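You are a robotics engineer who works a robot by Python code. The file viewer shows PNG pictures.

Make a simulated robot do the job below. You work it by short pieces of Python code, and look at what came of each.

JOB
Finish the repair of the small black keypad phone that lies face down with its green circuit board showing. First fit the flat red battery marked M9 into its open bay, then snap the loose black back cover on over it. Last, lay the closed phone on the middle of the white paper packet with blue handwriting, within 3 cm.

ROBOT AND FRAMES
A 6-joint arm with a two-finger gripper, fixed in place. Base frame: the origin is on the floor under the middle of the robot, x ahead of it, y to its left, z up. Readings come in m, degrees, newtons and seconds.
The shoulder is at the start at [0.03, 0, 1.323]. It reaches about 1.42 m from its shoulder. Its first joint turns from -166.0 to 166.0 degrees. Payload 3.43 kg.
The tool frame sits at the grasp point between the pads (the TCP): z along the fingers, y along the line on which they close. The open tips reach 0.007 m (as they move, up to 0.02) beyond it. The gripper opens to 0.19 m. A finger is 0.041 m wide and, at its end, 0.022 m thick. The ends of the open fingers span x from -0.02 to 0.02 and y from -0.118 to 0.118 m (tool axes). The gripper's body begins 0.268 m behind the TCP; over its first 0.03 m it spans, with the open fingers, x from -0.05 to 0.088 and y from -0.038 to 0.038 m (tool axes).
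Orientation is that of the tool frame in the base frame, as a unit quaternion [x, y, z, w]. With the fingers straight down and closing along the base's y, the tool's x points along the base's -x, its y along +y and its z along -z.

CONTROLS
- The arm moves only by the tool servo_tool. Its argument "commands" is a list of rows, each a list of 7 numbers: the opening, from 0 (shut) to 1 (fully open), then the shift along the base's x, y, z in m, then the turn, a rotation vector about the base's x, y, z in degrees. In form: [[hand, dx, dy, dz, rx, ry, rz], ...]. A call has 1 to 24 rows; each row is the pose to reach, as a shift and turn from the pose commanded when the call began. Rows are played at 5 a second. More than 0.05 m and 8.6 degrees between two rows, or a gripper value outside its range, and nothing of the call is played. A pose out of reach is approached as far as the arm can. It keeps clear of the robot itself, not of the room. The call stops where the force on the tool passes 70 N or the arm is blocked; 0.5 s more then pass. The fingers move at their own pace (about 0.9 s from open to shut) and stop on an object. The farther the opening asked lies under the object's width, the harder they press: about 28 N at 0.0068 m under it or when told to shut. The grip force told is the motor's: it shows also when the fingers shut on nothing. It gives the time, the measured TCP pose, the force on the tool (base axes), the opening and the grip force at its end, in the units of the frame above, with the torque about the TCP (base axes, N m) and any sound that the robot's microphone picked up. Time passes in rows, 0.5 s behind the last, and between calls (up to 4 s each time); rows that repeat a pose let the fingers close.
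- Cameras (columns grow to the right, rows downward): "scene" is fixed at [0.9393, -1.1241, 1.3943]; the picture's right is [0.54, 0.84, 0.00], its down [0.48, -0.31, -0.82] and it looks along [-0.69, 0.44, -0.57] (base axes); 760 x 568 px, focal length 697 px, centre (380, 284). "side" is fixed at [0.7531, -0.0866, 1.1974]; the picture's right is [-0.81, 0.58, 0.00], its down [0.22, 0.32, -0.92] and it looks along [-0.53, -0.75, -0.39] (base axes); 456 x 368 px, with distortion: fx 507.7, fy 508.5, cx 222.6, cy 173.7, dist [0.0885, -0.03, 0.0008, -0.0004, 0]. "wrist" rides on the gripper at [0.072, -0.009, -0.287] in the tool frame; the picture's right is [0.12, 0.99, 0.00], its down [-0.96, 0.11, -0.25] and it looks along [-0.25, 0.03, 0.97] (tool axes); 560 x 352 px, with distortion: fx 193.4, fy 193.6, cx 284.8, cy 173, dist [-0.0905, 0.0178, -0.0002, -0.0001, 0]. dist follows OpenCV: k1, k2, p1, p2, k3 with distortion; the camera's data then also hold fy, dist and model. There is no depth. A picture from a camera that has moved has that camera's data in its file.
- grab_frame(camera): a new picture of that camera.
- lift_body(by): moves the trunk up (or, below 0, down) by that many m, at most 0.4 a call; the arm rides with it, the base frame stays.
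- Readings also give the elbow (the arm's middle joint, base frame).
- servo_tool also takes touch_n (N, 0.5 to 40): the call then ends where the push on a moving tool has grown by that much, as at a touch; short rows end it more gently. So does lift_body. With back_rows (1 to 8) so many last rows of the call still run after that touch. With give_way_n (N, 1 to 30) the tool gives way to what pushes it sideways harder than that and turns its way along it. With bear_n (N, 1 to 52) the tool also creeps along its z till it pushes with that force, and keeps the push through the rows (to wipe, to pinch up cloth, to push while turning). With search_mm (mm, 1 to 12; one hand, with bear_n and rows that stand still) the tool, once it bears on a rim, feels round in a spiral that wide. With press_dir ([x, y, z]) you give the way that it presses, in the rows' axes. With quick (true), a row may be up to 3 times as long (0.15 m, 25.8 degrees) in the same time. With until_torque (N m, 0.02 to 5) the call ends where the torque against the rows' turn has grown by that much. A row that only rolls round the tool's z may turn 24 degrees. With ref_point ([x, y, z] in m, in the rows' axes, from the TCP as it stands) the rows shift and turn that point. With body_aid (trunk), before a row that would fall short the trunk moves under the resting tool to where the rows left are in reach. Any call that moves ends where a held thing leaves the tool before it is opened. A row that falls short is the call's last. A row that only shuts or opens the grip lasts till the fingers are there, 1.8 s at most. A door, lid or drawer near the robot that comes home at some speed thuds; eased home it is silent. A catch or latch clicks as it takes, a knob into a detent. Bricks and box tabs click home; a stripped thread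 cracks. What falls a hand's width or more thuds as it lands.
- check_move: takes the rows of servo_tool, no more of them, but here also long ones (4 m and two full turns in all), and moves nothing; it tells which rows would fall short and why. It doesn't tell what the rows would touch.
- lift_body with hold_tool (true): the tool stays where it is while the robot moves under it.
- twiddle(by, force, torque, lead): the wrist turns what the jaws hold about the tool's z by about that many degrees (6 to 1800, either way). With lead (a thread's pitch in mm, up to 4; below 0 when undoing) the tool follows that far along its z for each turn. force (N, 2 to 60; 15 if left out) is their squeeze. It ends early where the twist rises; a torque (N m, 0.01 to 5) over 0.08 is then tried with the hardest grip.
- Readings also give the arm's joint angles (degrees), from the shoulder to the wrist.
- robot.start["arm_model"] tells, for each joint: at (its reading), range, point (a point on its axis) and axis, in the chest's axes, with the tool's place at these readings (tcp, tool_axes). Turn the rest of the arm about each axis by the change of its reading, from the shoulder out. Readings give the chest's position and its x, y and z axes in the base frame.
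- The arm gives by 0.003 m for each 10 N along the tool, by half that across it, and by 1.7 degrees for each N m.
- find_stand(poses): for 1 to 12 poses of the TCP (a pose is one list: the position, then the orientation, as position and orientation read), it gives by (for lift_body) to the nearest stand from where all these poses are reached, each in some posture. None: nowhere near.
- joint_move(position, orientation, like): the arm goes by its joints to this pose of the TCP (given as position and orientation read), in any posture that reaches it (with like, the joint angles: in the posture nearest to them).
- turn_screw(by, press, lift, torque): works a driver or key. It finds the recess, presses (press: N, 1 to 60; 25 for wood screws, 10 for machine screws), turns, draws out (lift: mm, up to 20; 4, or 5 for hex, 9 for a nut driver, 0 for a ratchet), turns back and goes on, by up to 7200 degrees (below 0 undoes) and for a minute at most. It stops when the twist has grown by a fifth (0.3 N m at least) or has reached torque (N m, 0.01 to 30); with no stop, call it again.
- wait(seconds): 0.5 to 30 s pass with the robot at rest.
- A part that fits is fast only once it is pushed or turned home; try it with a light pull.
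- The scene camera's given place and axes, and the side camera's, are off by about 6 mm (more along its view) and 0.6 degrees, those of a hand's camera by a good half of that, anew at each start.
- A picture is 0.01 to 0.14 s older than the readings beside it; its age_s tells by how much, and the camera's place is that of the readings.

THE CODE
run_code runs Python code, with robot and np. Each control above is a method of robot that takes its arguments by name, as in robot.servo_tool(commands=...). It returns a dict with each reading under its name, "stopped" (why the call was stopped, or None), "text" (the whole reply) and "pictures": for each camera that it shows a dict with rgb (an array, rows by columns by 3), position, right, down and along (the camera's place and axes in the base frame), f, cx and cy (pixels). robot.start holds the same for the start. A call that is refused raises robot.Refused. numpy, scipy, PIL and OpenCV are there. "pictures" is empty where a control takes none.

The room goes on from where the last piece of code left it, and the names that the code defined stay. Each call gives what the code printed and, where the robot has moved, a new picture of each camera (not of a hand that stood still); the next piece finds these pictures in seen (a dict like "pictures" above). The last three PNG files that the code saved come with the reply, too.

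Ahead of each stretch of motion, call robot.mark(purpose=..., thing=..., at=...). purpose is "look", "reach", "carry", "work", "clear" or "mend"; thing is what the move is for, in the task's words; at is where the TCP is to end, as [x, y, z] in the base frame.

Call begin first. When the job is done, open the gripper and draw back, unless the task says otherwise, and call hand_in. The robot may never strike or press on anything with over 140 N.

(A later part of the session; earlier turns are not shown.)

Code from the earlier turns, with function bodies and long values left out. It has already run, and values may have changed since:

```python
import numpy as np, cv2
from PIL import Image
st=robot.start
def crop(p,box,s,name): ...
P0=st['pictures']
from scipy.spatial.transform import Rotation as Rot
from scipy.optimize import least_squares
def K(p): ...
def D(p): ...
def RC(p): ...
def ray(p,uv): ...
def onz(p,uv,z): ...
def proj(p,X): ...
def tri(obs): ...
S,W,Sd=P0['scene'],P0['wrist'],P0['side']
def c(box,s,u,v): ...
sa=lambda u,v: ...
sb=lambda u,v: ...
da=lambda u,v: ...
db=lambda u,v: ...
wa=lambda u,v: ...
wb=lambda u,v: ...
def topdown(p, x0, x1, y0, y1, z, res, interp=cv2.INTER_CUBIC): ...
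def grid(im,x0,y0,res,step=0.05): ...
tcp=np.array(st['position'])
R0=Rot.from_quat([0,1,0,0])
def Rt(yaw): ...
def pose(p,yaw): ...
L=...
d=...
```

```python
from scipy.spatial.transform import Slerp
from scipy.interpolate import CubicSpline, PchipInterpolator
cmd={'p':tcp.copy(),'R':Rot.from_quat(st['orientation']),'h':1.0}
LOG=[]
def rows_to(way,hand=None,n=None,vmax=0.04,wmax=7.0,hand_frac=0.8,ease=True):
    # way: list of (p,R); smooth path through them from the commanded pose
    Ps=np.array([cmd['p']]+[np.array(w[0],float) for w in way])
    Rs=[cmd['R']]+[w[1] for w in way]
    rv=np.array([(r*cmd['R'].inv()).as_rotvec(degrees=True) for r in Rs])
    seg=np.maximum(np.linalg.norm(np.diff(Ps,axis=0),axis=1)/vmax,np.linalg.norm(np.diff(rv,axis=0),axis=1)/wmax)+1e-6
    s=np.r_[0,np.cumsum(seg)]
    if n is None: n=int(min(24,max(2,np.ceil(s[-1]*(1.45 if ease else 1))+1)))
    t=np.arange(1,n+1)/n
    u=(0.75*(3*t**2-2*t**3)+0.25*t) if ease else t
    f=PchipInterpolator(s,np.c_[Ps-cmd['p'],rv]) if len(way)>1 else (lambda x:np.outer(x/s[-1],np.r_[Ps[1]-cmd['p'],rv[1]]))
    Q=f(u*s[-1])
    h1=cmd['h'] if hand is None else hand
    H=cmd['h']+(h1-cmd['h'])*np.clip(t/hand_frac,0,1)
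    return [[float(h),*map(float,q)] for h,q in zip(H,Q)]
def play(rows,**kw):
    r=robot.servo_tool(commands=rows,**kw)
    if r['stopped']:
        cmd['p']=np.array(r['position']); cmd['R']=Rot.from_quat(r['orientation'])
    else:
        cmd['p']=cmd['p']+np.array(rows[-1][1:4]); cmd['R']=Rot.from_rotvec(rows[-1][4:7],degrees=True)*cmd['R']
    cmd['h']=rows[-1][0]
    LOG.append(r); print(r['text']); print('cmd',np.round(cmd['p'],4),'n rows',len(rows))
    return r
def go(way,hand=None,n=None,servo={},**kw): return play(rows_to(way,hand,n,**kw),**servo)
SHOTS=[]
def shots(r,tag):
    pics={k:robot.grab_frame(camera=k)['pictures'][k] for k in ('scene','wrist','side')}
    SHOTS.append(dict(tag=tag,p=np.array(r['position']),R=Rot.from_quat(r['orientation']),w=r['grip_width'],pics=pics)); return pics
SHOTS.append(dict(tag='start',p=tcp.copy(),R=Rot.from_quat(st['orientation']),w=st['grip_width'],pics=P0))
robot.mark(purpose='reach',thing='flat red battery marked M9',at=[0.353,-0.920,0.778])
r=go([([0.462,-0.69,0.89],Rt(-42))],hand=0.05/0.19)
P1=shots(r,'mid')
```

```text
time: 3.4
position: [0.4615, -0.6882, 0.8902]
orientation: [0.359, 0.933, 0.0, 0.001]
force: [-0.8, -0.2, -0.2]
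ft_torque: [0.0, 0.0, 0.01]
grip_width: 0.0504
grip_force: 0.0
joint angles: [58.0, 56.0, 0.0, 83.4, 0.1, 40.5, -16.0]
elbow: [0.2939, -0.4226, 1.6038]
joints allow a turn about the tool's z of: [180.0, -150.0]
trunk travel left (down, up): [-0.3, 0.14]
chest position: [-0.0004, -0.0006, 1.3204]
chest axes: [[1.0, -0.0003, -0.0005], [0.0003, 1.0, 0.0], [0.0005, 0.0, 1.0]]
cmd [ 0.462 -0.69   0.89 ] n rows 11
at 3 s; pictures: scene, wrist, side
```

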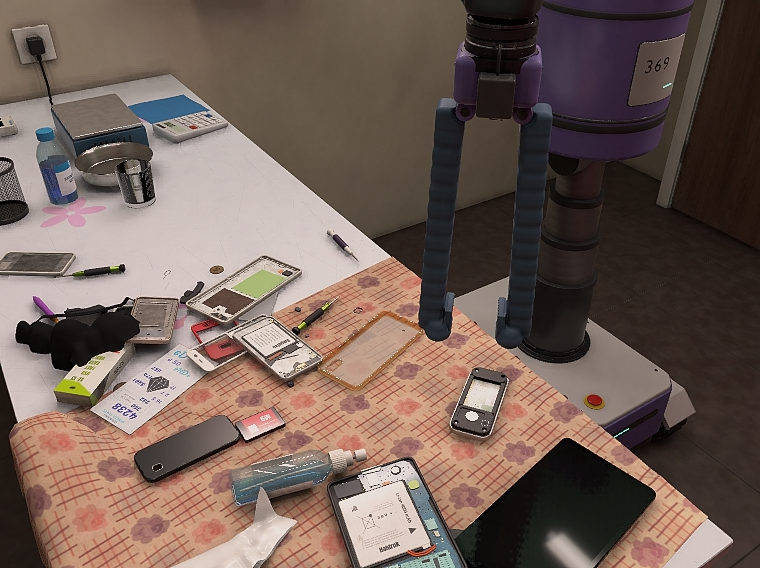

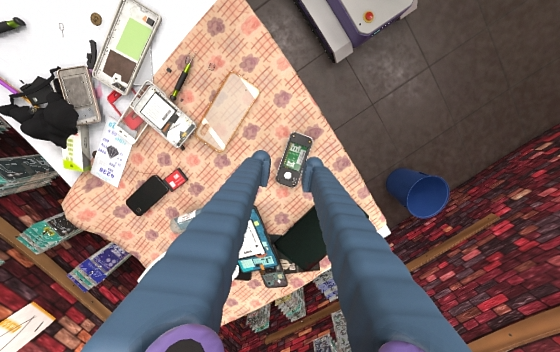

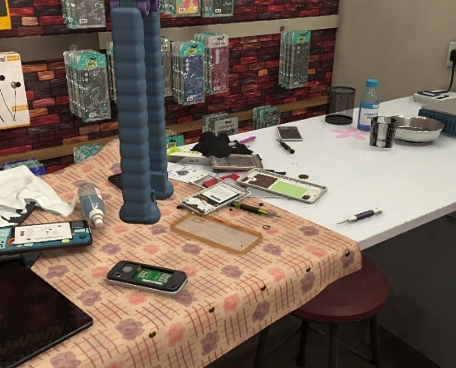

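```python
def overlay(p,box,s,polys,name=None,gain=1.0):
    im=Image.fromarray(np.clip(np.asarray(p['rgb']).astype(float)*gain,0,255).astype(np.uint8)).crop(box)
    im=np.array(im.resize((im.width*s,im.height*s),Image.BICUBIC))
    for pts,col,closed in polys:
        uv=(proj(p,pts)-np.array(box[:2]))*s
        if len(uv)==1: cv2.circle(im,tuple(map(int,np.round(uv[0]))),3,col,-1)
        else: cv2.polylines(im,[np.round(uv*16).astype(np.int32)],closed,col,1,cv2.LINE_AA,4)
    if name: Image.fromarray(im).save(name)
    return im
sh=SHOTS[-1]
T=lambda sh,q: sh['p']+sh['R'].apply(np.array(q,float))
def fboxes(sh):
    out=[]
    w=sh['w']/2
    for sy in(-1,1):
        out.append((T(sh,[[-.0205,sy*w,.02],[.0205,sy*w,.02],[.0205,sy*w,-.02],[-.0205,sy*w,-.02]]),(255,255,0),True))
        out.append((T(sh,[[-.0205,sy*w,.02],[.0205,sy*w,.02],[.0205,sy*(w+.022),.02],[-.0205,sy*(w+.022),.02]]),(0,255,0),True))
        out.append((T(sh,[[-.0205,sy*w,0],[.0205,sy*w,0]]),(255,0,0),False))
    return out
overlay(P1['scene'],(405,270,545,360),8,fboxes(sh),'a.png',1.8)
overlay(P1['side'],(105,160,195,240),11,fboxes(sh),'b.png',1.3)
overlay(P1['wrist'],(240,120,340,210),11,fboxes(sh),'c.png')
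```

```text
at 3 s; pictures: a.png, b.png, c.png
```

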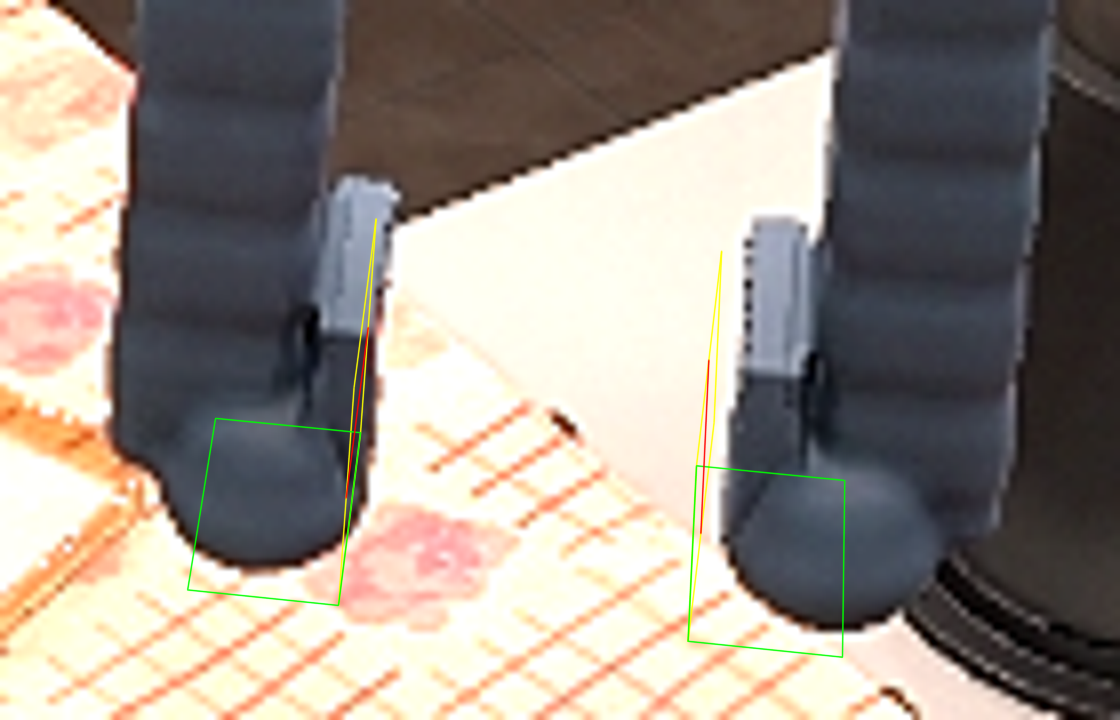

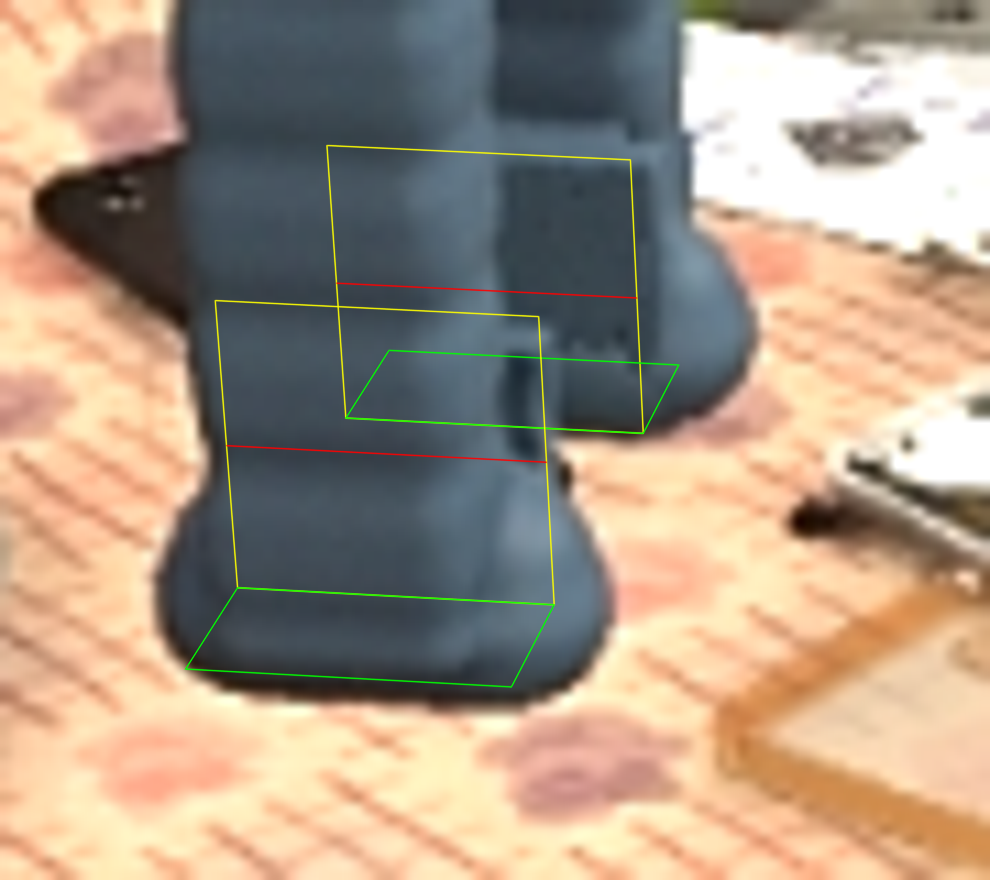

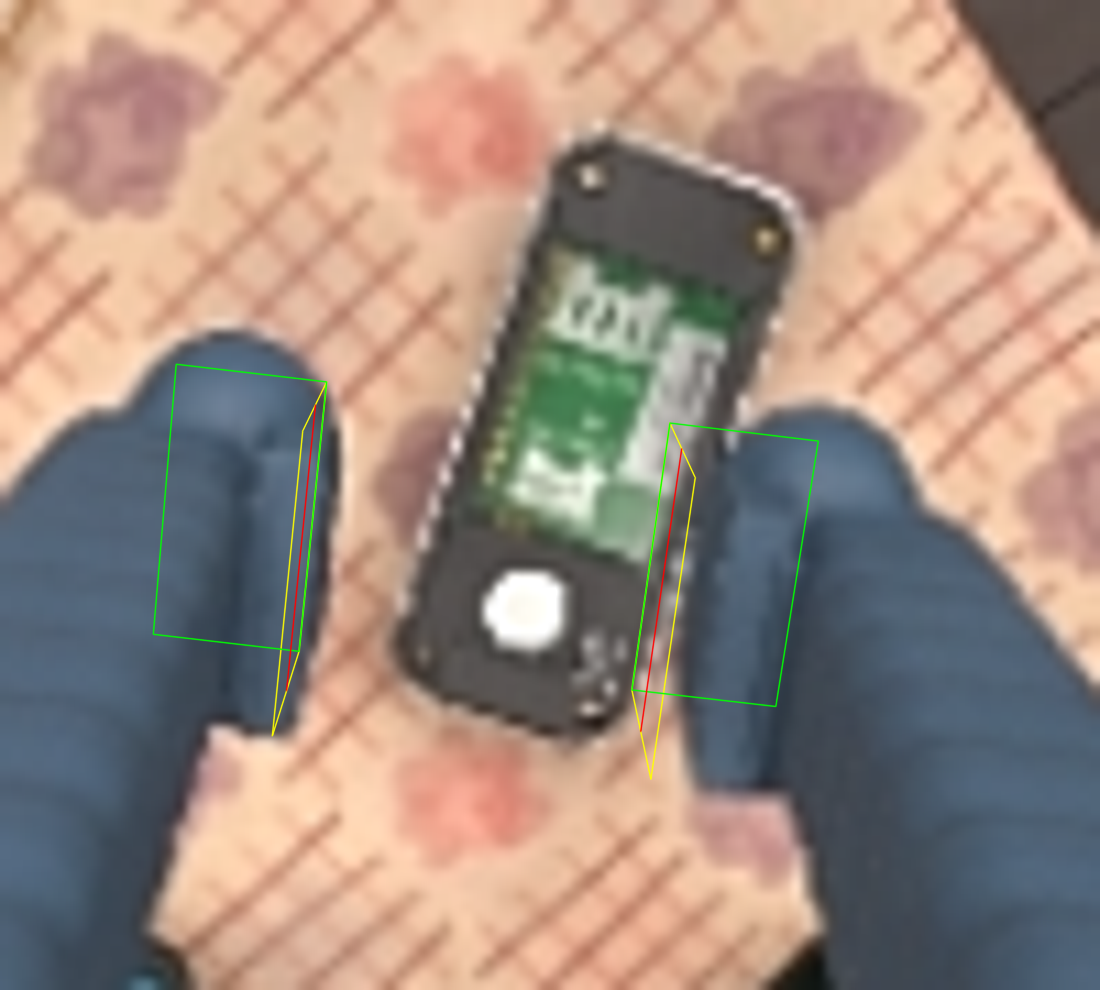

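```python
r=go([([0.385,-0.86,0.855],Rt(-78)),([0.353,-0.920,0.808],Rt(-90))])
P2=shots(r,'hover_bat')
print(r['position'],r['orientation'])
```

```text
time: 6.5
position: [0.3532, -0.9179, 0.8074]
orientation: [0.708, 0.706, 0.0, 0.0]
force: [-0.1, 0.3, -0.2]
ft_torque: [-0.01, 0.01, 0.0]
grip_width: 0.0504
grip_force: 0.2
joint angles: [70.6, 79.9, 0.0, 37.0, 0.0, 63.2, 19.5]
elbow: [0.2174, -0.5361, 1.3793]
joints allow a turn about the tool's z of: [150.0, -190.0]
trunk travel left (down, up): [-0.3, 0.14]
chest position: [-0.0005, -0.0007, 1.3204]
chest axes: [[1.0, -0.0001, -0.0005], [0.0001, 1.0, 0.0001], [0.0005, -0.0001, 1.0]]
cmd [ 0.353 -0.92   0.808] n rows 12
[0.3532, -0.9179, 0.8074] [0.708, 0.706, 0.0, 0.0]
at 7 s; pictures: scene, wrist, side
```

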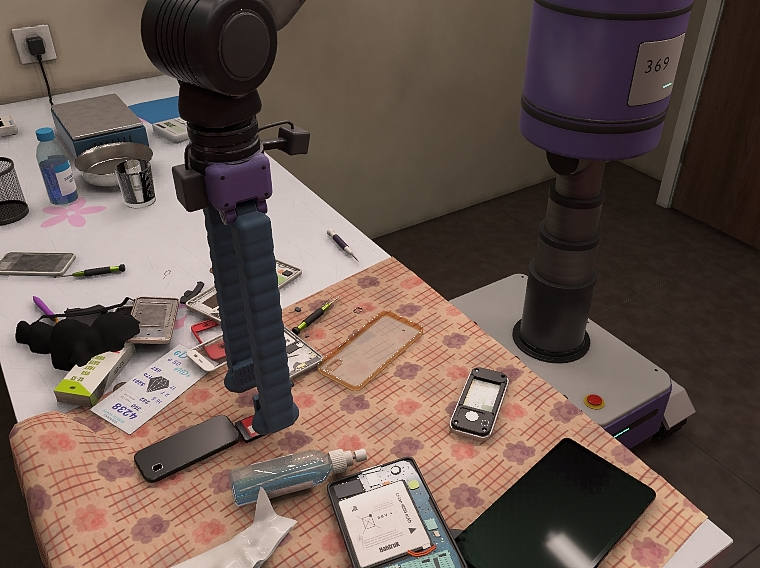

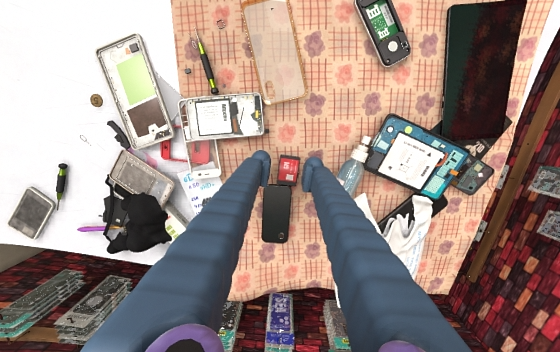

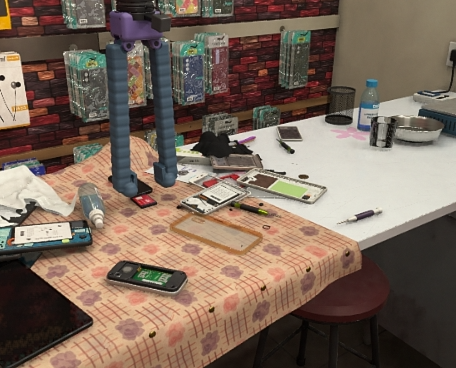

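```python
# nominal hand-eye from the given picture poses
def nominal_tool(sh):
    return sh['p'],sh['R']
HEs=[]
for sh in SHOTS:
    p=sh['pics']['wrist']; Rc=Rot.from_matrix(RC(p).T)
    HEs.append((sh['R'].inv().apply(np.array(p['position'])-sh['p']),sh['R'].inv()*Rc))
    print(np.round(HEs[-1][0],4),np.round(HEs[-1][1].as_rotvec(degrees=True),2))
CAL={'scene':np.zeros(6),'side':np.zeros(6),'wrist':np.zeros(6),'zt':0.757}
def adj(p,d):
    # d: shift (3, in camera axes), rotation (3, rad, camera axes)
    R=RC(p).T; q=dict(p); q['position']=np.array(p['position'])+R@d[:3]
    R2=R@Rot.from_rotvec(d[3:]).as_matrix(); q['right'],q['down'],q['along']=R2[:,0],R2[:,1],R2[:,2]; return q
def cam(sh,k,C=None):
    C=C or CAL
    q=adj(sh['pics'][k],C[k])
    if k=='wrist' and 'dpose' in sh and C is CAL: q=adj(q,sh['dpose'])
    return q
def feat(im):
    im=im.astype(np.float32); g=im[...,1]*0.7+im[...,2]*0.3
    g=np.log(g+20); g=cv2.GaussianBlur(g,(0,0),1.6)-cv2.GaussianBlur(g,(0,0),14); return g
X0,X1,Y0,Y1,RES=0.15,0.62,-1.10,-0.58,0.0005
def clothmask(im):
    f=cv2.GaussianBlur(im,(0,0),2).astype(float); r,g,b=f[...,0],f[...,1],f[...,2]
    m=(r>g*1.10)&(r>95)&(r<g*2.2)&(r>b*1.08)
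    return m
def bad_region(x,y):
    # clear case, raised fold of the cloth
    a=np.array([x-0.303,y+0.728]); u=np.array([-0.35,0.94]); v=np.array([0.94,0.35])
    if abs(a@u)<0.10 and abs(a@v)<0.058: return True
    if y<-1.05 and x<0.36: return True
    return False
def match(pa,pb,zt,H=24,Sr=18,step=24):
    A=topdown(pa,X0,X1,Y0,Y1,zt,RES);B=topdown(pb,X0,X1,Y0,Y1,zt,RES)
    fa,fb=feat(A),feat(B); ma,mb=clothmask(A),clothmask(B); out=[]
    for i in range(H+Sr,A.shape[0]-H-Sr,step):
        for j in range(H+Sr,A.shape[1]-H-Sr,step):
            x=X0+i*RES;y=Y0+j*RES
            if bad_region(x,y): continue
            if ma[i-H-4:i+H+4,j-H-4:j+H+4].mean()<0.985 or mb[i-H-4:i+H+4,j-H-4:j+H+4].mean()<0.985: continue
            cc=cv2.matchTemplate(fb[i-H-Sr:i+H+Sr,j-H-Sr:j+H+Sr],fa[i-H:i+H,j-H:j+H],cv2.TM_CCOEFF_NORMED)
            a,b=np.unravel_index(cc.argmax(),cc.shape)
            if cc.max()<0.75 or min(a,b)==0 or max(a,b)==2*Sr: continue
            n=cc[a-1:a+2,b-1:b+2]; g=np.array([n[2,1]-n[0,1],n[1,2]-n[1,0]])/2
            Hs=np.array([[n[2,1]+n[0,1]-2*n[1,1],(n[2,2]+n[0,0]-n[0,2]-n[2,0])/4],[0,n[1,2]+n[1,0]-2*n[1,1]]]);Hs[1,0]=Hs[0,1]
            if np.linalg.eigvalsh(Hs).max()>-0.004: continue
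            d=np.array([a-Sr,b-Sr])-np.linalg.solve(Hs,g)
            out.append(np.r_[proj(pa,[x,y,zt])[0],proj(pb,[x+d[0]*RES,y+d[1]*RES,zt])[0]])
    return np.array(out).reshape(-1,4)
def onz_many(p,uv,z):
    n=cv2.undistortPointsIter(np.array(uv,float).reshape(-1,1,2),K(p),D(p),None,None,(3,50,1e-10))[:,0]
    d=np.c_[n,np.ones(len(n))]@RC(p); o=np.array(p['position']); return o+d*((z-o[2])/d[:,2])[:,None]
def calibrate(iters=2,verbose=True,Sr0=18):
    global MATCH
    for it in range(iters):
        ref=cam(SHOTS[0],'scene'); MATCH=[]
        for sh,k in [(SHOTS[1],'side')]+[(s,'wrist') for s in SHOTS]:
            m=match(ref,cam(sh,k),CAL['zt'],Sr=Sr0 if it==0 else 6)
            if len(m)>=5: MATCH.append((sh,k,m))
        nw=[sh for sh,k,m in MATCH if k=='wrist']
        def unpack(v): return {'scene':v[:6],'side':v[6:12],'wrist':v[12:18],'zt':v[18]}
        def res(v,parts=False):
            C=unpack(v); out=[]; ref=cam(SHOTS[0],'scene',C); i=0
            for sh,k,m in MATCH:
                q=cam(sh,k,C)
                if k=='wrist': q=adj(q,v[19+6*i:25+6*i]); i+=1
                e=(proj(q,onz_many(ref,m[:,:2],C['zt']))-m[:,2:]).ravel()/0.25
                out.append(np.sign(e)*np.sqrt(2*np.log1p(e*e/2)))
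            if parts: return out
            sg=np.r_[[.005,.005,.008],[.008]*3]
            out+=[v[:6]/sg,v[6:12]/sg,v[12:18]/(sg*0.6),v[19:]/np.tile([.0003]*3+[.0008]*3,len(nw))]
            return np.concatenate(out)
        v0=np.r_[CAL['scene'],CAL['side'],CAL['wrist'],CAL['zt'],np.zeros(6*len(nw))]
        s=least_squares(res,v0,x_scale=0.001)
        CAL.update(unpack(s.x))
        for i,sh in enumerate(nw): sh['dpose']=s.x[19+6*i:25+6*i]
        if verbose and it==iters-1:
            sd=np.sqrt(np.diag(np.linalg.inv(s.jac.T@s.jac)))
            for (sh,k,m),e in zip(MATCH,res(s.x,True)): print(sh['tag'],k,len(m),'rms px',round(float(np.sqrt((e**2).mean())*0.25),3),np.round(sh.get('dpose',np.zeros(6))*1000,1) if k=='wrist' else '')
            for i,k in enumerate(('scene','side','wrist')): print(k,np.round(CAL[k]*1000,1),np.round(sd[6*i:6*i+6]*1000,1))
            print('zt',CAL['zt'],sd[18])
calibrate(3)
```

```text
[ 0.0702 -0.0069 -0.2854] [-11.64 -10.29  82.74]
[ 0.0711 -0.007  -0.2865] [-11.73 -10.38  82.64]
[ 0.0714 -0.0085 -0.2878] [-11.72 -10.39  82.65]
mid side 318 rms px 0.111 
start wrist 423 rms px 0.086 [ 0.1  0.1  0.1 -0.8  0.6  0.2]
mid wrist 371 rms px 0.084 [-0.2 -0.  -0.2  0.5 -0.4 -0.2]
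hover_bat wrist 277 rms px 0.077 [ 0.1 -0.1  0.1  0.4 -0.4 -0.1]
scene [-2.6  1.5  4.8  0.5 -1.5  4.2] [2.1 2.5 2.4 0.2 2.  1.4]
side [-1.9 -3.8  0.7  4.6 -2.8 -5.1] [1.8 2.8 1.8 0.4 2.2 0.9]
wrist [-4.  -0.7  0.5  1.8 -4.2 -0.5] [0.7 1.  2.9 0.6 0.8 2.3]
zt 0.7613586194471351 0.0030185924354546863
at 7 s; pictures: none, as the robot has not moved
```

```python
g=robot.grab_frame(camera='wrist'); print(g['text']); print({a:b for a,b in g['pictures']['wrist'].items() if a!='rgb'})
print({a:b for a,b in P2['wrist'].items() if a!='rgb'})
print({a:b for a,b in LOG[-1].items() if a not in('pictures','text')}, LOG[-1]['pictures'].keys())
cm=[(tcp,0),(np.array([0.462,-0.69,0.89]),-42),(np.array([0.353,-0.92,0.808]),-90)]
Rhe=HEs[1][1]
for sh,(p,y) in zip(SHOTS,cm):
    w=sh['pics']['wrist']; Rtool=Rot.from_matrix(RC(w).T)*Rhe.inv()
    t=np.array(w['position'])-Rtool.apply([0.072,-0.009,-0.287])
    print('cam-derived - cmd',np.round((t-p)*1000,1),'reading - cmd',np.round((sh['p']-p)*1000,1),np.round((Rtool*Rt(y).inv()).as_rotvec(degrees=True),2),np.round((sh['R']*Rt(y).inv()).as_rotvec(degrees=True),2))
```

```text
taken
{'position': array([ 0.3449, -0.8465,  1.0952]), 'right': array([0.9932, 0.1171, 0.    ]), 'down': array([ 0.1135, -0.9622,  0.2476]), 'along': array([ 0.029 , -0.2458, -0.9689]), 'f': 193.4, 'cx': 284.8, 'cy': 173.0, 'fy': 193.6, 'dist': array([-0.0905,  0.0178, -0.0002, -0.0001,  0.    ]), 'model': 'radial', 'age_s': 0.023}
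{'position': array([ 0.3449, -0.8465,  1.0952]), 'right': array([0.9932, 0.1171, 0.    ]), 'down': array([ 0.1135, -0.9622,  0.2476]), 'along': array([ 0.029 , -0.2458, -0.9689]), 'f': 193.4, 'cx': 284.8, 'cy': 173.0, 'fy': 193.6, 'dist': array([-0.0905,  0.0178, -0.0002, -0.0001,  0.    ]), 'model': 'radial', 'age_s': 0.023}
{'stopped': None, 'time': 6.5, 'position': [0.3532, -0.9179, 0.8074], 'orientation': [0.708, 0.706, 0.0, 0.0], 'force': [-0.1, 0.3, -0.2], 'ft_torque': [-0.01, 0.01, 0.0], 'grip_width': 0.0504, 'grip_force': 0.2, 'joint angles': [70.6, 79.9, 0.0, 37.0, 0.0, 63.2, 19.5], 'elbow': [0.2174, -0.5361, 1.3793], "joints allow a turn about the tool's z of": [150.0, -190.0], 'trunk travel left (down, up)': [-0.3, 0.14], 'chest position': [-0.0005, -0.0007, 1.3204], 'chest axes': [[1.0, -0.0001, -0.0005], [0.0001, 1.0, 0.0001], [0.0005, -0.0001, 1.0]]} dict_keys([])
cam-derived - cmd [ 1.2  2.  -1.7] reading - cmd [0. 0. 0.] [ 0.    0.11 -0.09] [0. 0. 0.]
cam-derived - cmd [ 1.5  2.7 -0.3] reading - cmd [-0.5  1.8  0.2] [-0.04 -0.11 -0.09] [-0.04 -0.11 -0.09]
cam-derived - cmd [0.6 1.4 0.2] reading - cmd [ 0.2  2.1 -0.6] [-0.01  0.01 -0.17] [ 0.    0.   -0.16]
at 7 s; pictures: none, as the robot has not moved
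```

```python
zt=CAL['zt']
def montage(ims,cols):
    h=max(i.shape[0] for i in ims);w=max(i.shape[1] for i in ims)
    rows=int(np.ceil(len(ims)/cols)); M=np.zeros((rows*h,cols*w,3),np.uint8)
    for n,i in enumerate(ims): M[(n//cols)*h:(n//cols)*h+i.shape[0],(n%cols)*w:(n%cols)*w+i.shape[1]]=i
    return M
views=[cam(SHOTS[0],'scene'),cam(SHOTS[2],'wrist'),cam(SHOTS[1],'wrist'),cam(SHOTS[0],'side')]
ims=[grid(topdown(p,0.32,0.39,-0.965,-0.88,zt+0.0055,0.000125),0.32,-0.965,0.000125,0.01) for p in views]
Image.fromarray(montage(ims,2)).save('a.png')
crop(P2['wrist'],(245,135,335,255),9,'b.png')
crop(P2['wrist'],(345,0,425,80),12,'c.png')
```

```text
at 7 s; pictures: a.png, b.png, c.png
```

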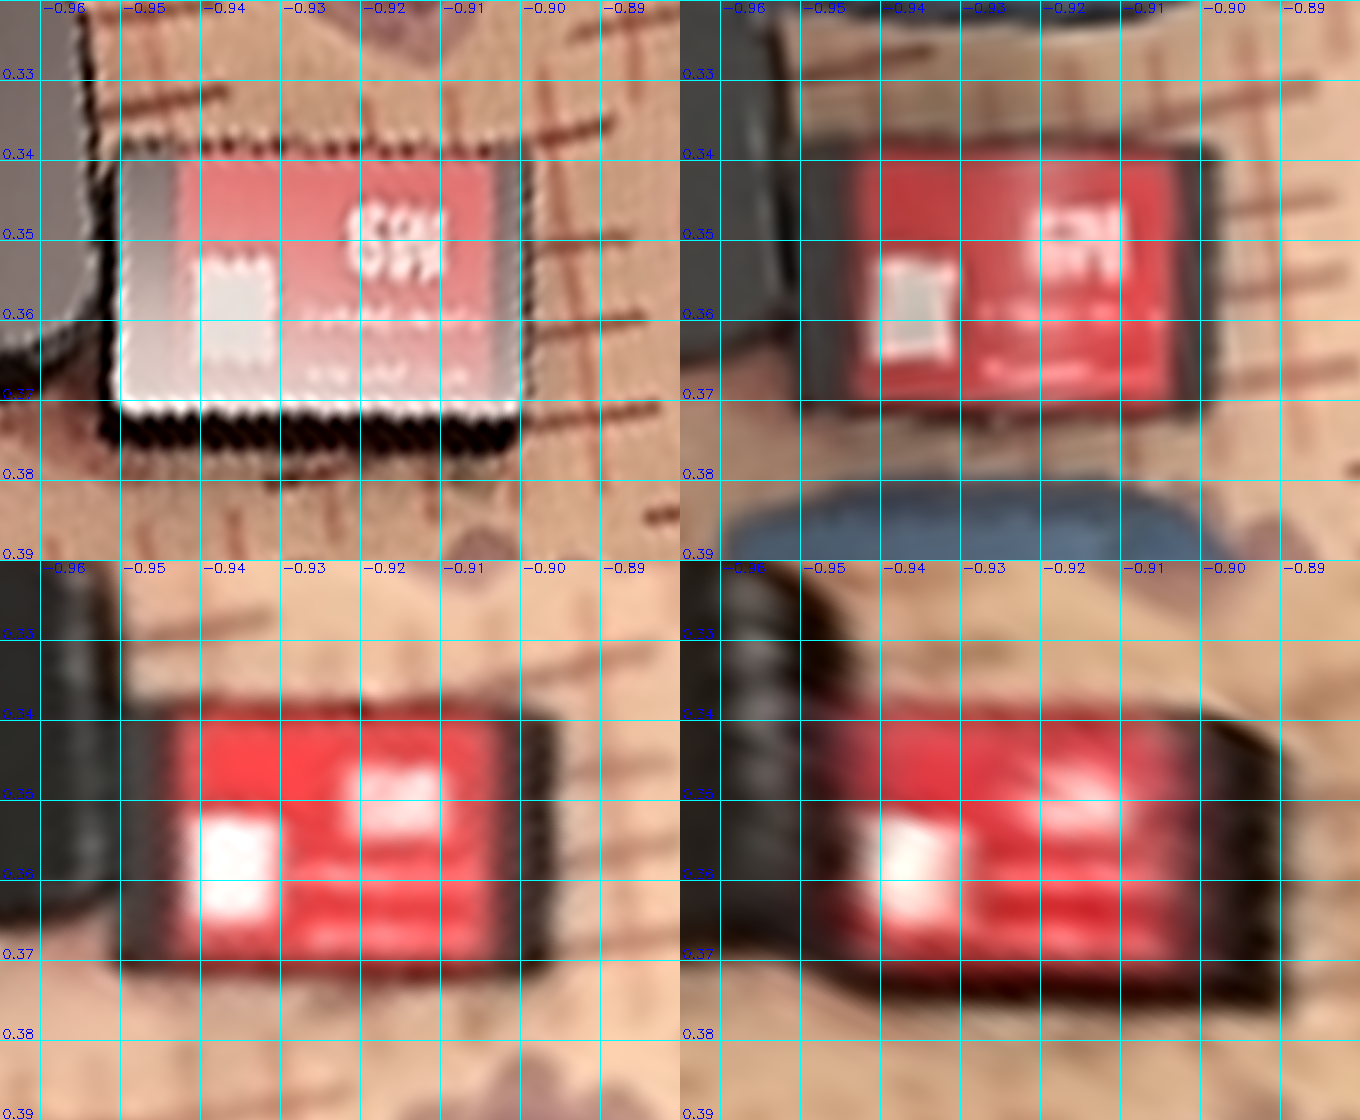

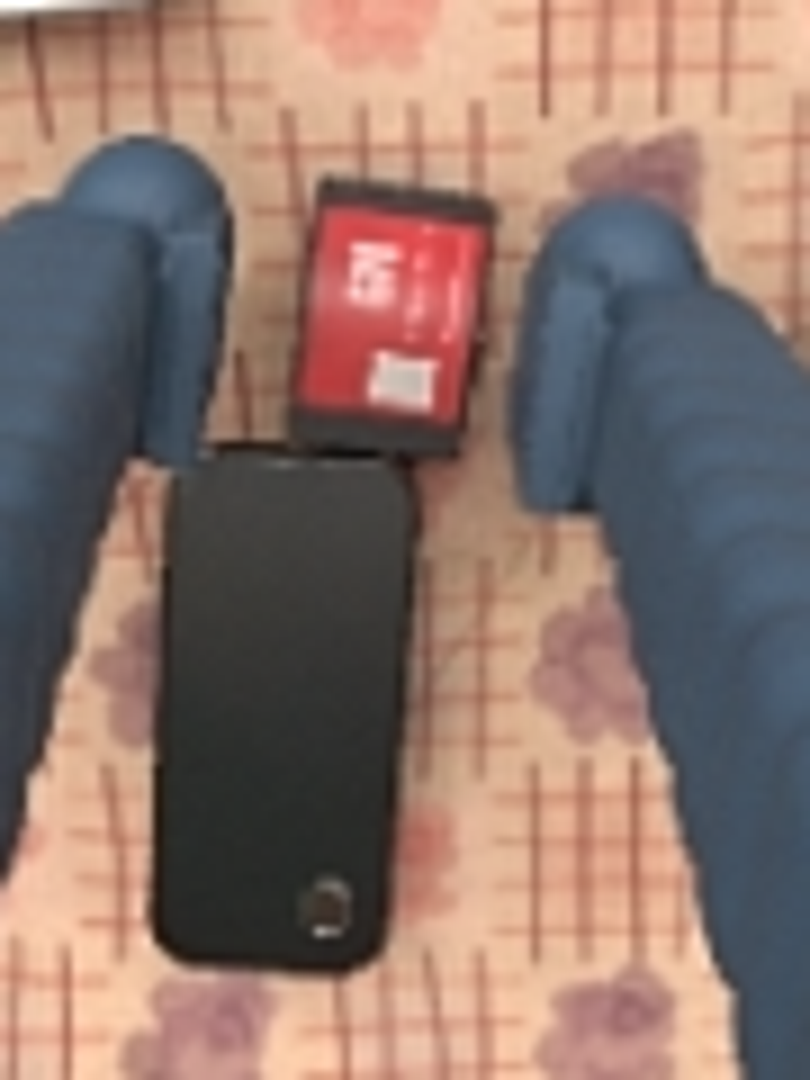

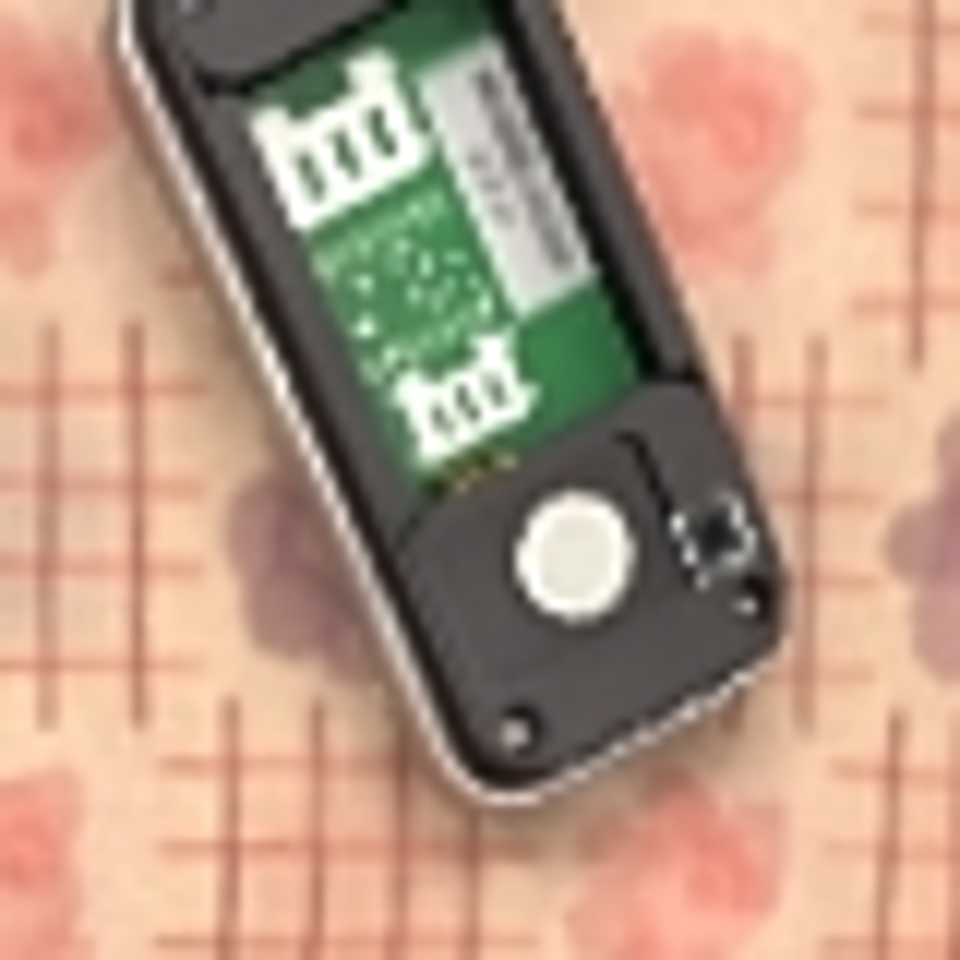

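```python
def sample(p,Pw,interp=cv2.INTER_CUBIC,img=None):
    shp=Pw.shape[:-1]; cc=(Pw.reshape(-1,3)-np.array(p['position']))@RC(p).T
    xn=cc[:,0]/cc[:,2]; yn=cc[:,1]/cc[:,2]; k=D(p); r2=xn*xn+yn*yn
    rad=1+k[0]*r2+k[1]*r2*r2+k[4]*r2**3
    xd=xn*rad+2*k[2]*xn*yn+k[3]*(r2+2*xn*xn); yd=yn*rad+k[2]*(r2+2*yn*yn)+2*k[3]*xn*yn
    Km=K(p); u=Km[0,0]*xd+Km[0,2]-0.5; v=Km[1,1]*yd+Km[1,2]-0.5
    return cv2.remap(np.asarray(p['rgb']).astype(np.uint8) if img is None else img,u.reshape(shp).astype(np.float32),v.reshape(shp).astype(np.float32),interp)
def local_view(p,c,ang,z,L=0.066,Wd=0.033,res=0.0001,step=0.01,gain=1.0,lines=True):
    # columns: along a (heading ang), rows: down = -b (b is left of a)
    a=np.array([np.cos(np.radians(ang)),np.sin(np.radians(ang)),0]); b=np.array([-a[1],a[0],0])
    us=np.arange(-L,L,res)+res/2; vs=-(np.arange(-Wd,Wd,res)+res/2)
    Pw=np.array([c[0],c[1],z])+us[None,:,None]*a+vs[:,None,None]*b
    im=np.clip(sample(p,Pw).astype(float)*gain,0,255).astype(np.uint8)
    if lines:
        ov=im.copy()
        for u in np.arange(-np.floor(L/step)*step,L,step):
            x=int(round((u+L)/res)); cv2.line(ov,(x,0),(x,im.shape[0]),(0,255,255),1); cv2.putText(im,'%d'%round(u*1000),(x+2,12),0,0.45,(0,0,255),1)
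        for v in np.arange(-np.floor(Wd/step)*step,Wd,step):
            y=int(round((Wd-v)/res)); cv2.line(ov,(0,y),(im.shape[1],y),(0,255,255),1); cv2.putText(im,'%d'%round(v*1000),(2,y-2),0,0.45,(0,0,255),1)
        im=cv2.addWeighted(im,0.65,ov,0.35,0)
    return im
S0,W0,D0,W1,W2=cam(SHOTS[0],'scene'),cam(SHOTS[0],'wrist'),cam(SHOTS[0],'side'),cam(SHOTS[1],'wrist'),cam(SHOTS[2],'wrist')
w1=lambda u,v:c((240,120),11,u,v); w2=lambda u,v:c((345,0),12,u,v)
pp={'speaker':[(S0,sa(416,528)),(D0,da(338,262)),(W0,wa(314,498)),(W1,w1(525,609)),(W2,w2(575,556))],
'cam':[(S0,sa(519,586)),(D0,da(247,309)),(W2,w2(715,539))],
'screwBL':[(S0,sa(455,160)),(D0,da(835,301)),(W1,w1(591,178))],
'screwBR':[(S0,sa(664,207)),(D0,da(748,418)),(W1,w1(765,238))],
'screwTL':[(S0,sa(290,577)),(W2,w2(517,730)),(W1,w1(425,655))],
'screwTR':[(S0,sa(516,637)),(W2,w2(752,597)),(W1,w1(591,708))]}
XP={}
for k,o in pp.items():
    X,r_=tri(o); XP[k]=X; print(k,np.round(X,4),round((X[2]-zt)*1000,1),r_)
pc=np.mean([XP[k] for k in XP if 'screw' in k],0); dv=XP['screwTL']+XP['screwTR']-XP['screwBL']-XP['screwBR']; pang=np.degrees(np.arctan2(dv[1],dv[0])); print(pc,pang)
Image.fromarray(montage([local_view(p,pc,pang,zt+0.013,gain=1.2) for p in (S0,W2)],1)).save('a.png')
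Image.fromarray(montage([local_view(p,pc,pang,zt+0.013,gain=1.2) for p in (W1,D0)],1)).save('b.png')
```

```text
speaker [ 0.4915 -0.7069  0.7737] 12.4 [array([-0.1, -0. ]), array([-0. , -0.1]), array([0. , 0.1]), array([0., 0.]), array([-0.1,  0. ])]
cam [ 0.5098 -0.7019  0.7743] 12.9 [array([0. , 0.1]), array([ 0.1, -0. ]), array([0.1, 0. ])]
screwBL [ 0.4303 -0.6489  0.7736] 12.3 [array([-0.1, -0.2]), array([-0.3,  0.1]), array([ 0. , -0.1])]
screwBR [ 0.4583 -0.6284  0.7741] 12.8 [array([-0.1,  0. ]), array([-0.1, -0. ]), array([ 0.1, -0.1])]
screwTL [ 0.4883 -0.7286  0.7728] 11.5 [array([-0.1, -0. ]), array([-0.1, -0.1]), array([0.1, 0.1])]
screwTR [ 0.5163 -0.7078  0.7731] 11.8 [array([-0. , -0.2]), array([-0.3,  0.2]), array([0.2, 0.1])]
[ 0.47328571 -0.67843951  0.77343187] -53.8730001819232
at 7 s; pictures: a.png, b.png
```

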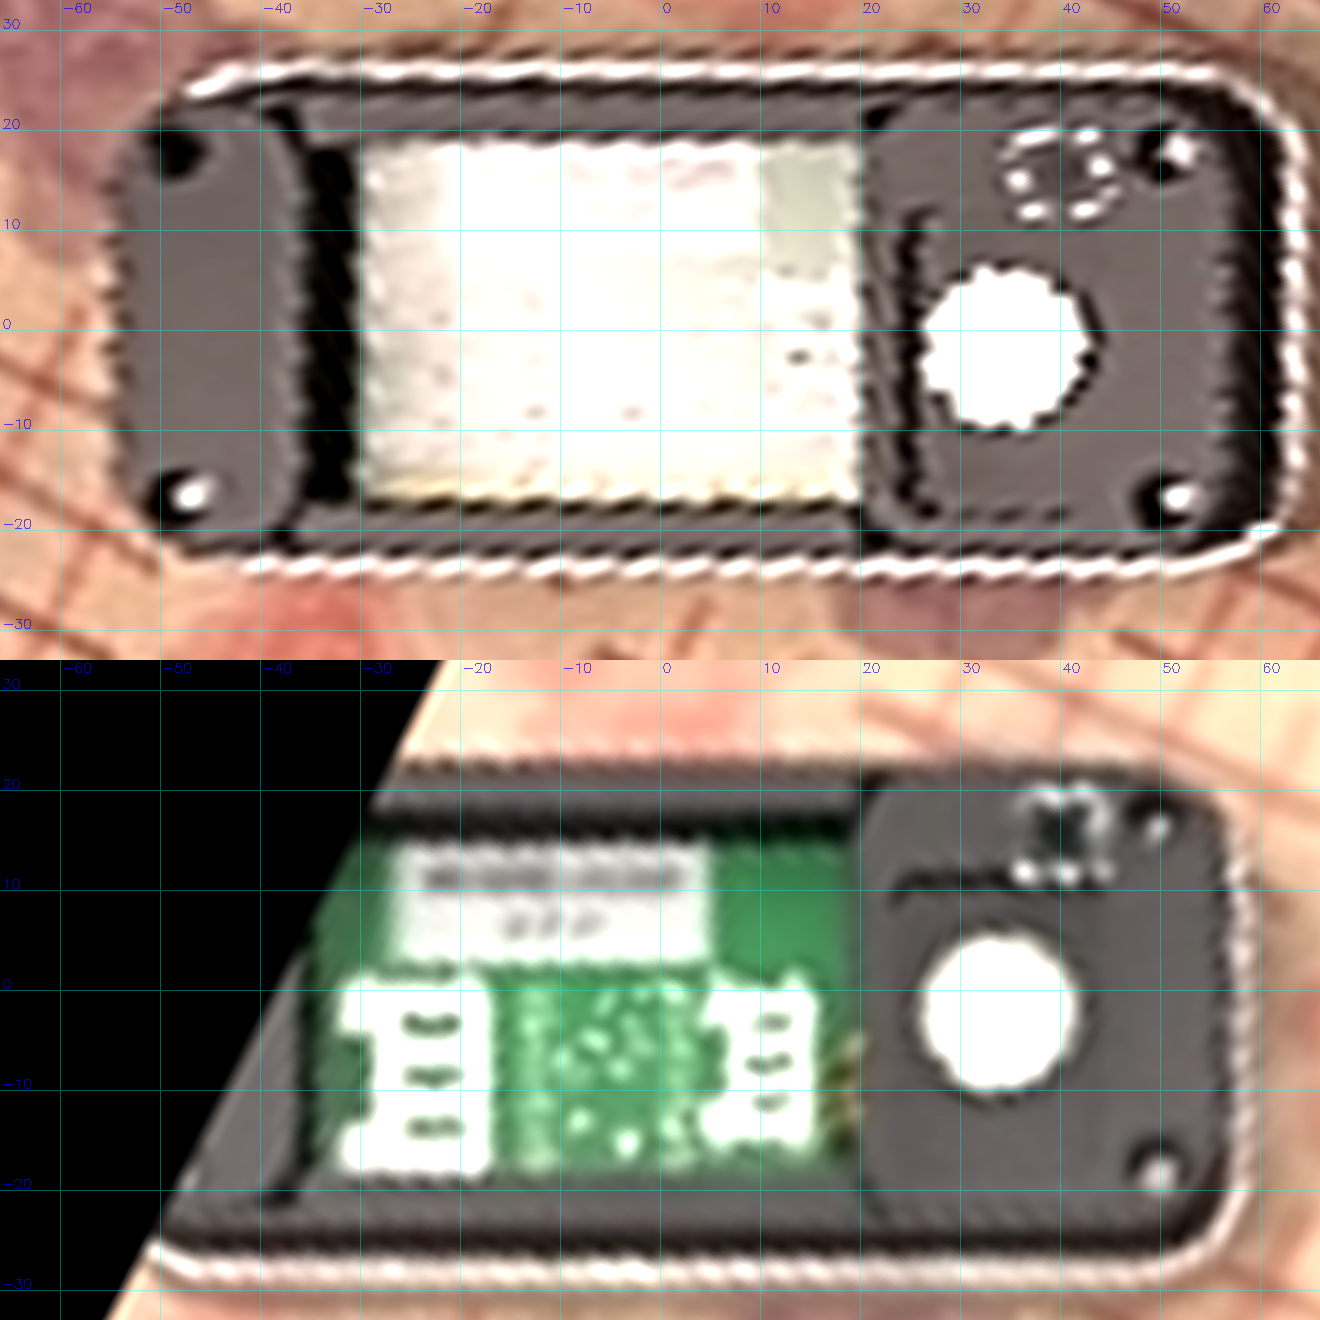

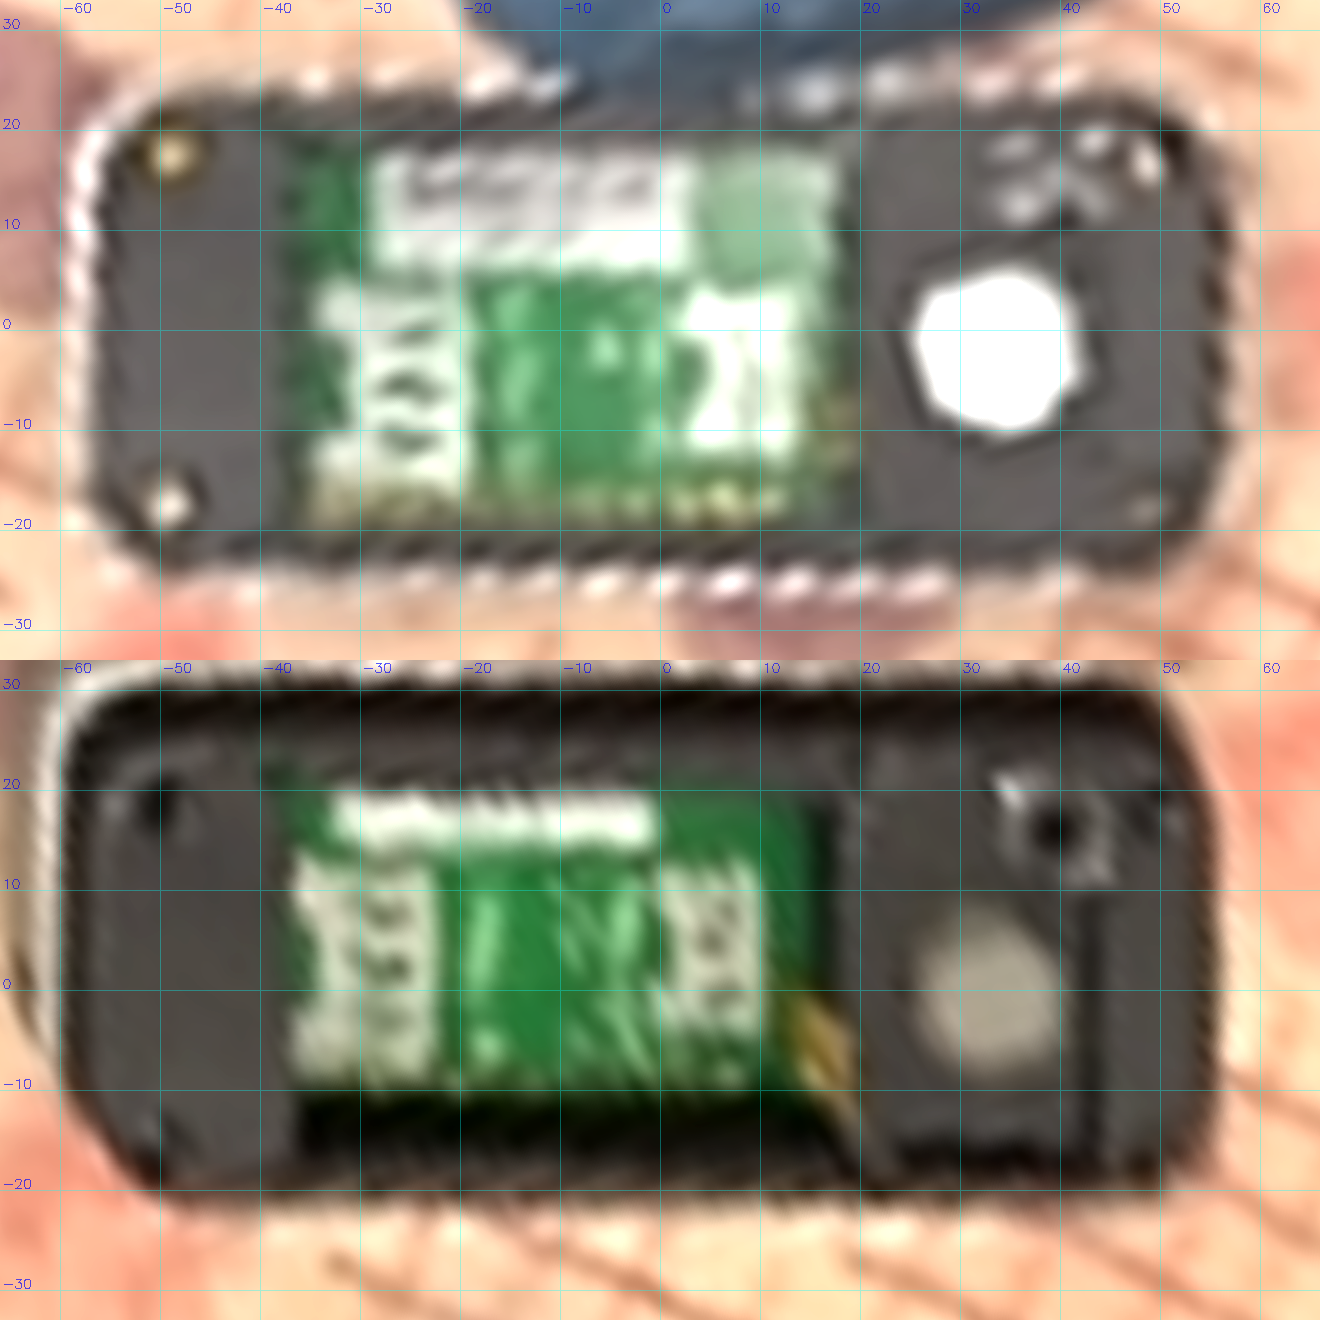

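```python
def toolpose(sh):
    # tool pose in the calibrated frame, from the hand camera's own localisation
    q=cam(sh,'wrist'); Rc=RC(q).T
    Rn=Rc@Rot.from_rotvec(CAL['wrist'][3:]).as_matrix().T      # nominal camera axes
    pn=np.array(q['position'])-Rn@CAL['wrist'][:3]
    Rtool=Rot.from_matrix(Rn)*Rhe.inv()
    return pn-Rtool.apply([0.072,-0.009,-0.287]),Rtool
sh=SHOTS[2]; tp,tR=toolpose(sh); print(tp,(tR*Rt(-90).inv()).as_rotvec(degrees=True))
sh2=dict(p=tp,R=tR,w=sh['w'])
overlay(W2,(245,135,335,205),13,fboxes(sh2),'a.png',1.3)
overlay(cam(sh,'side'),(100,150,190,215),12,fboxes(sh2),'b.png',1.3)
overlay(cam(sh,'scene'),(210,350,320,450),10,fboxes(sh2),'c.png',1.5)
```

```text
[ 0.35359283 -0.91840926  0.80804322] [ 0.01014641  0.03735281 -0.17026237]
at 7 s; pictures: a.png, b.png, c.png
```

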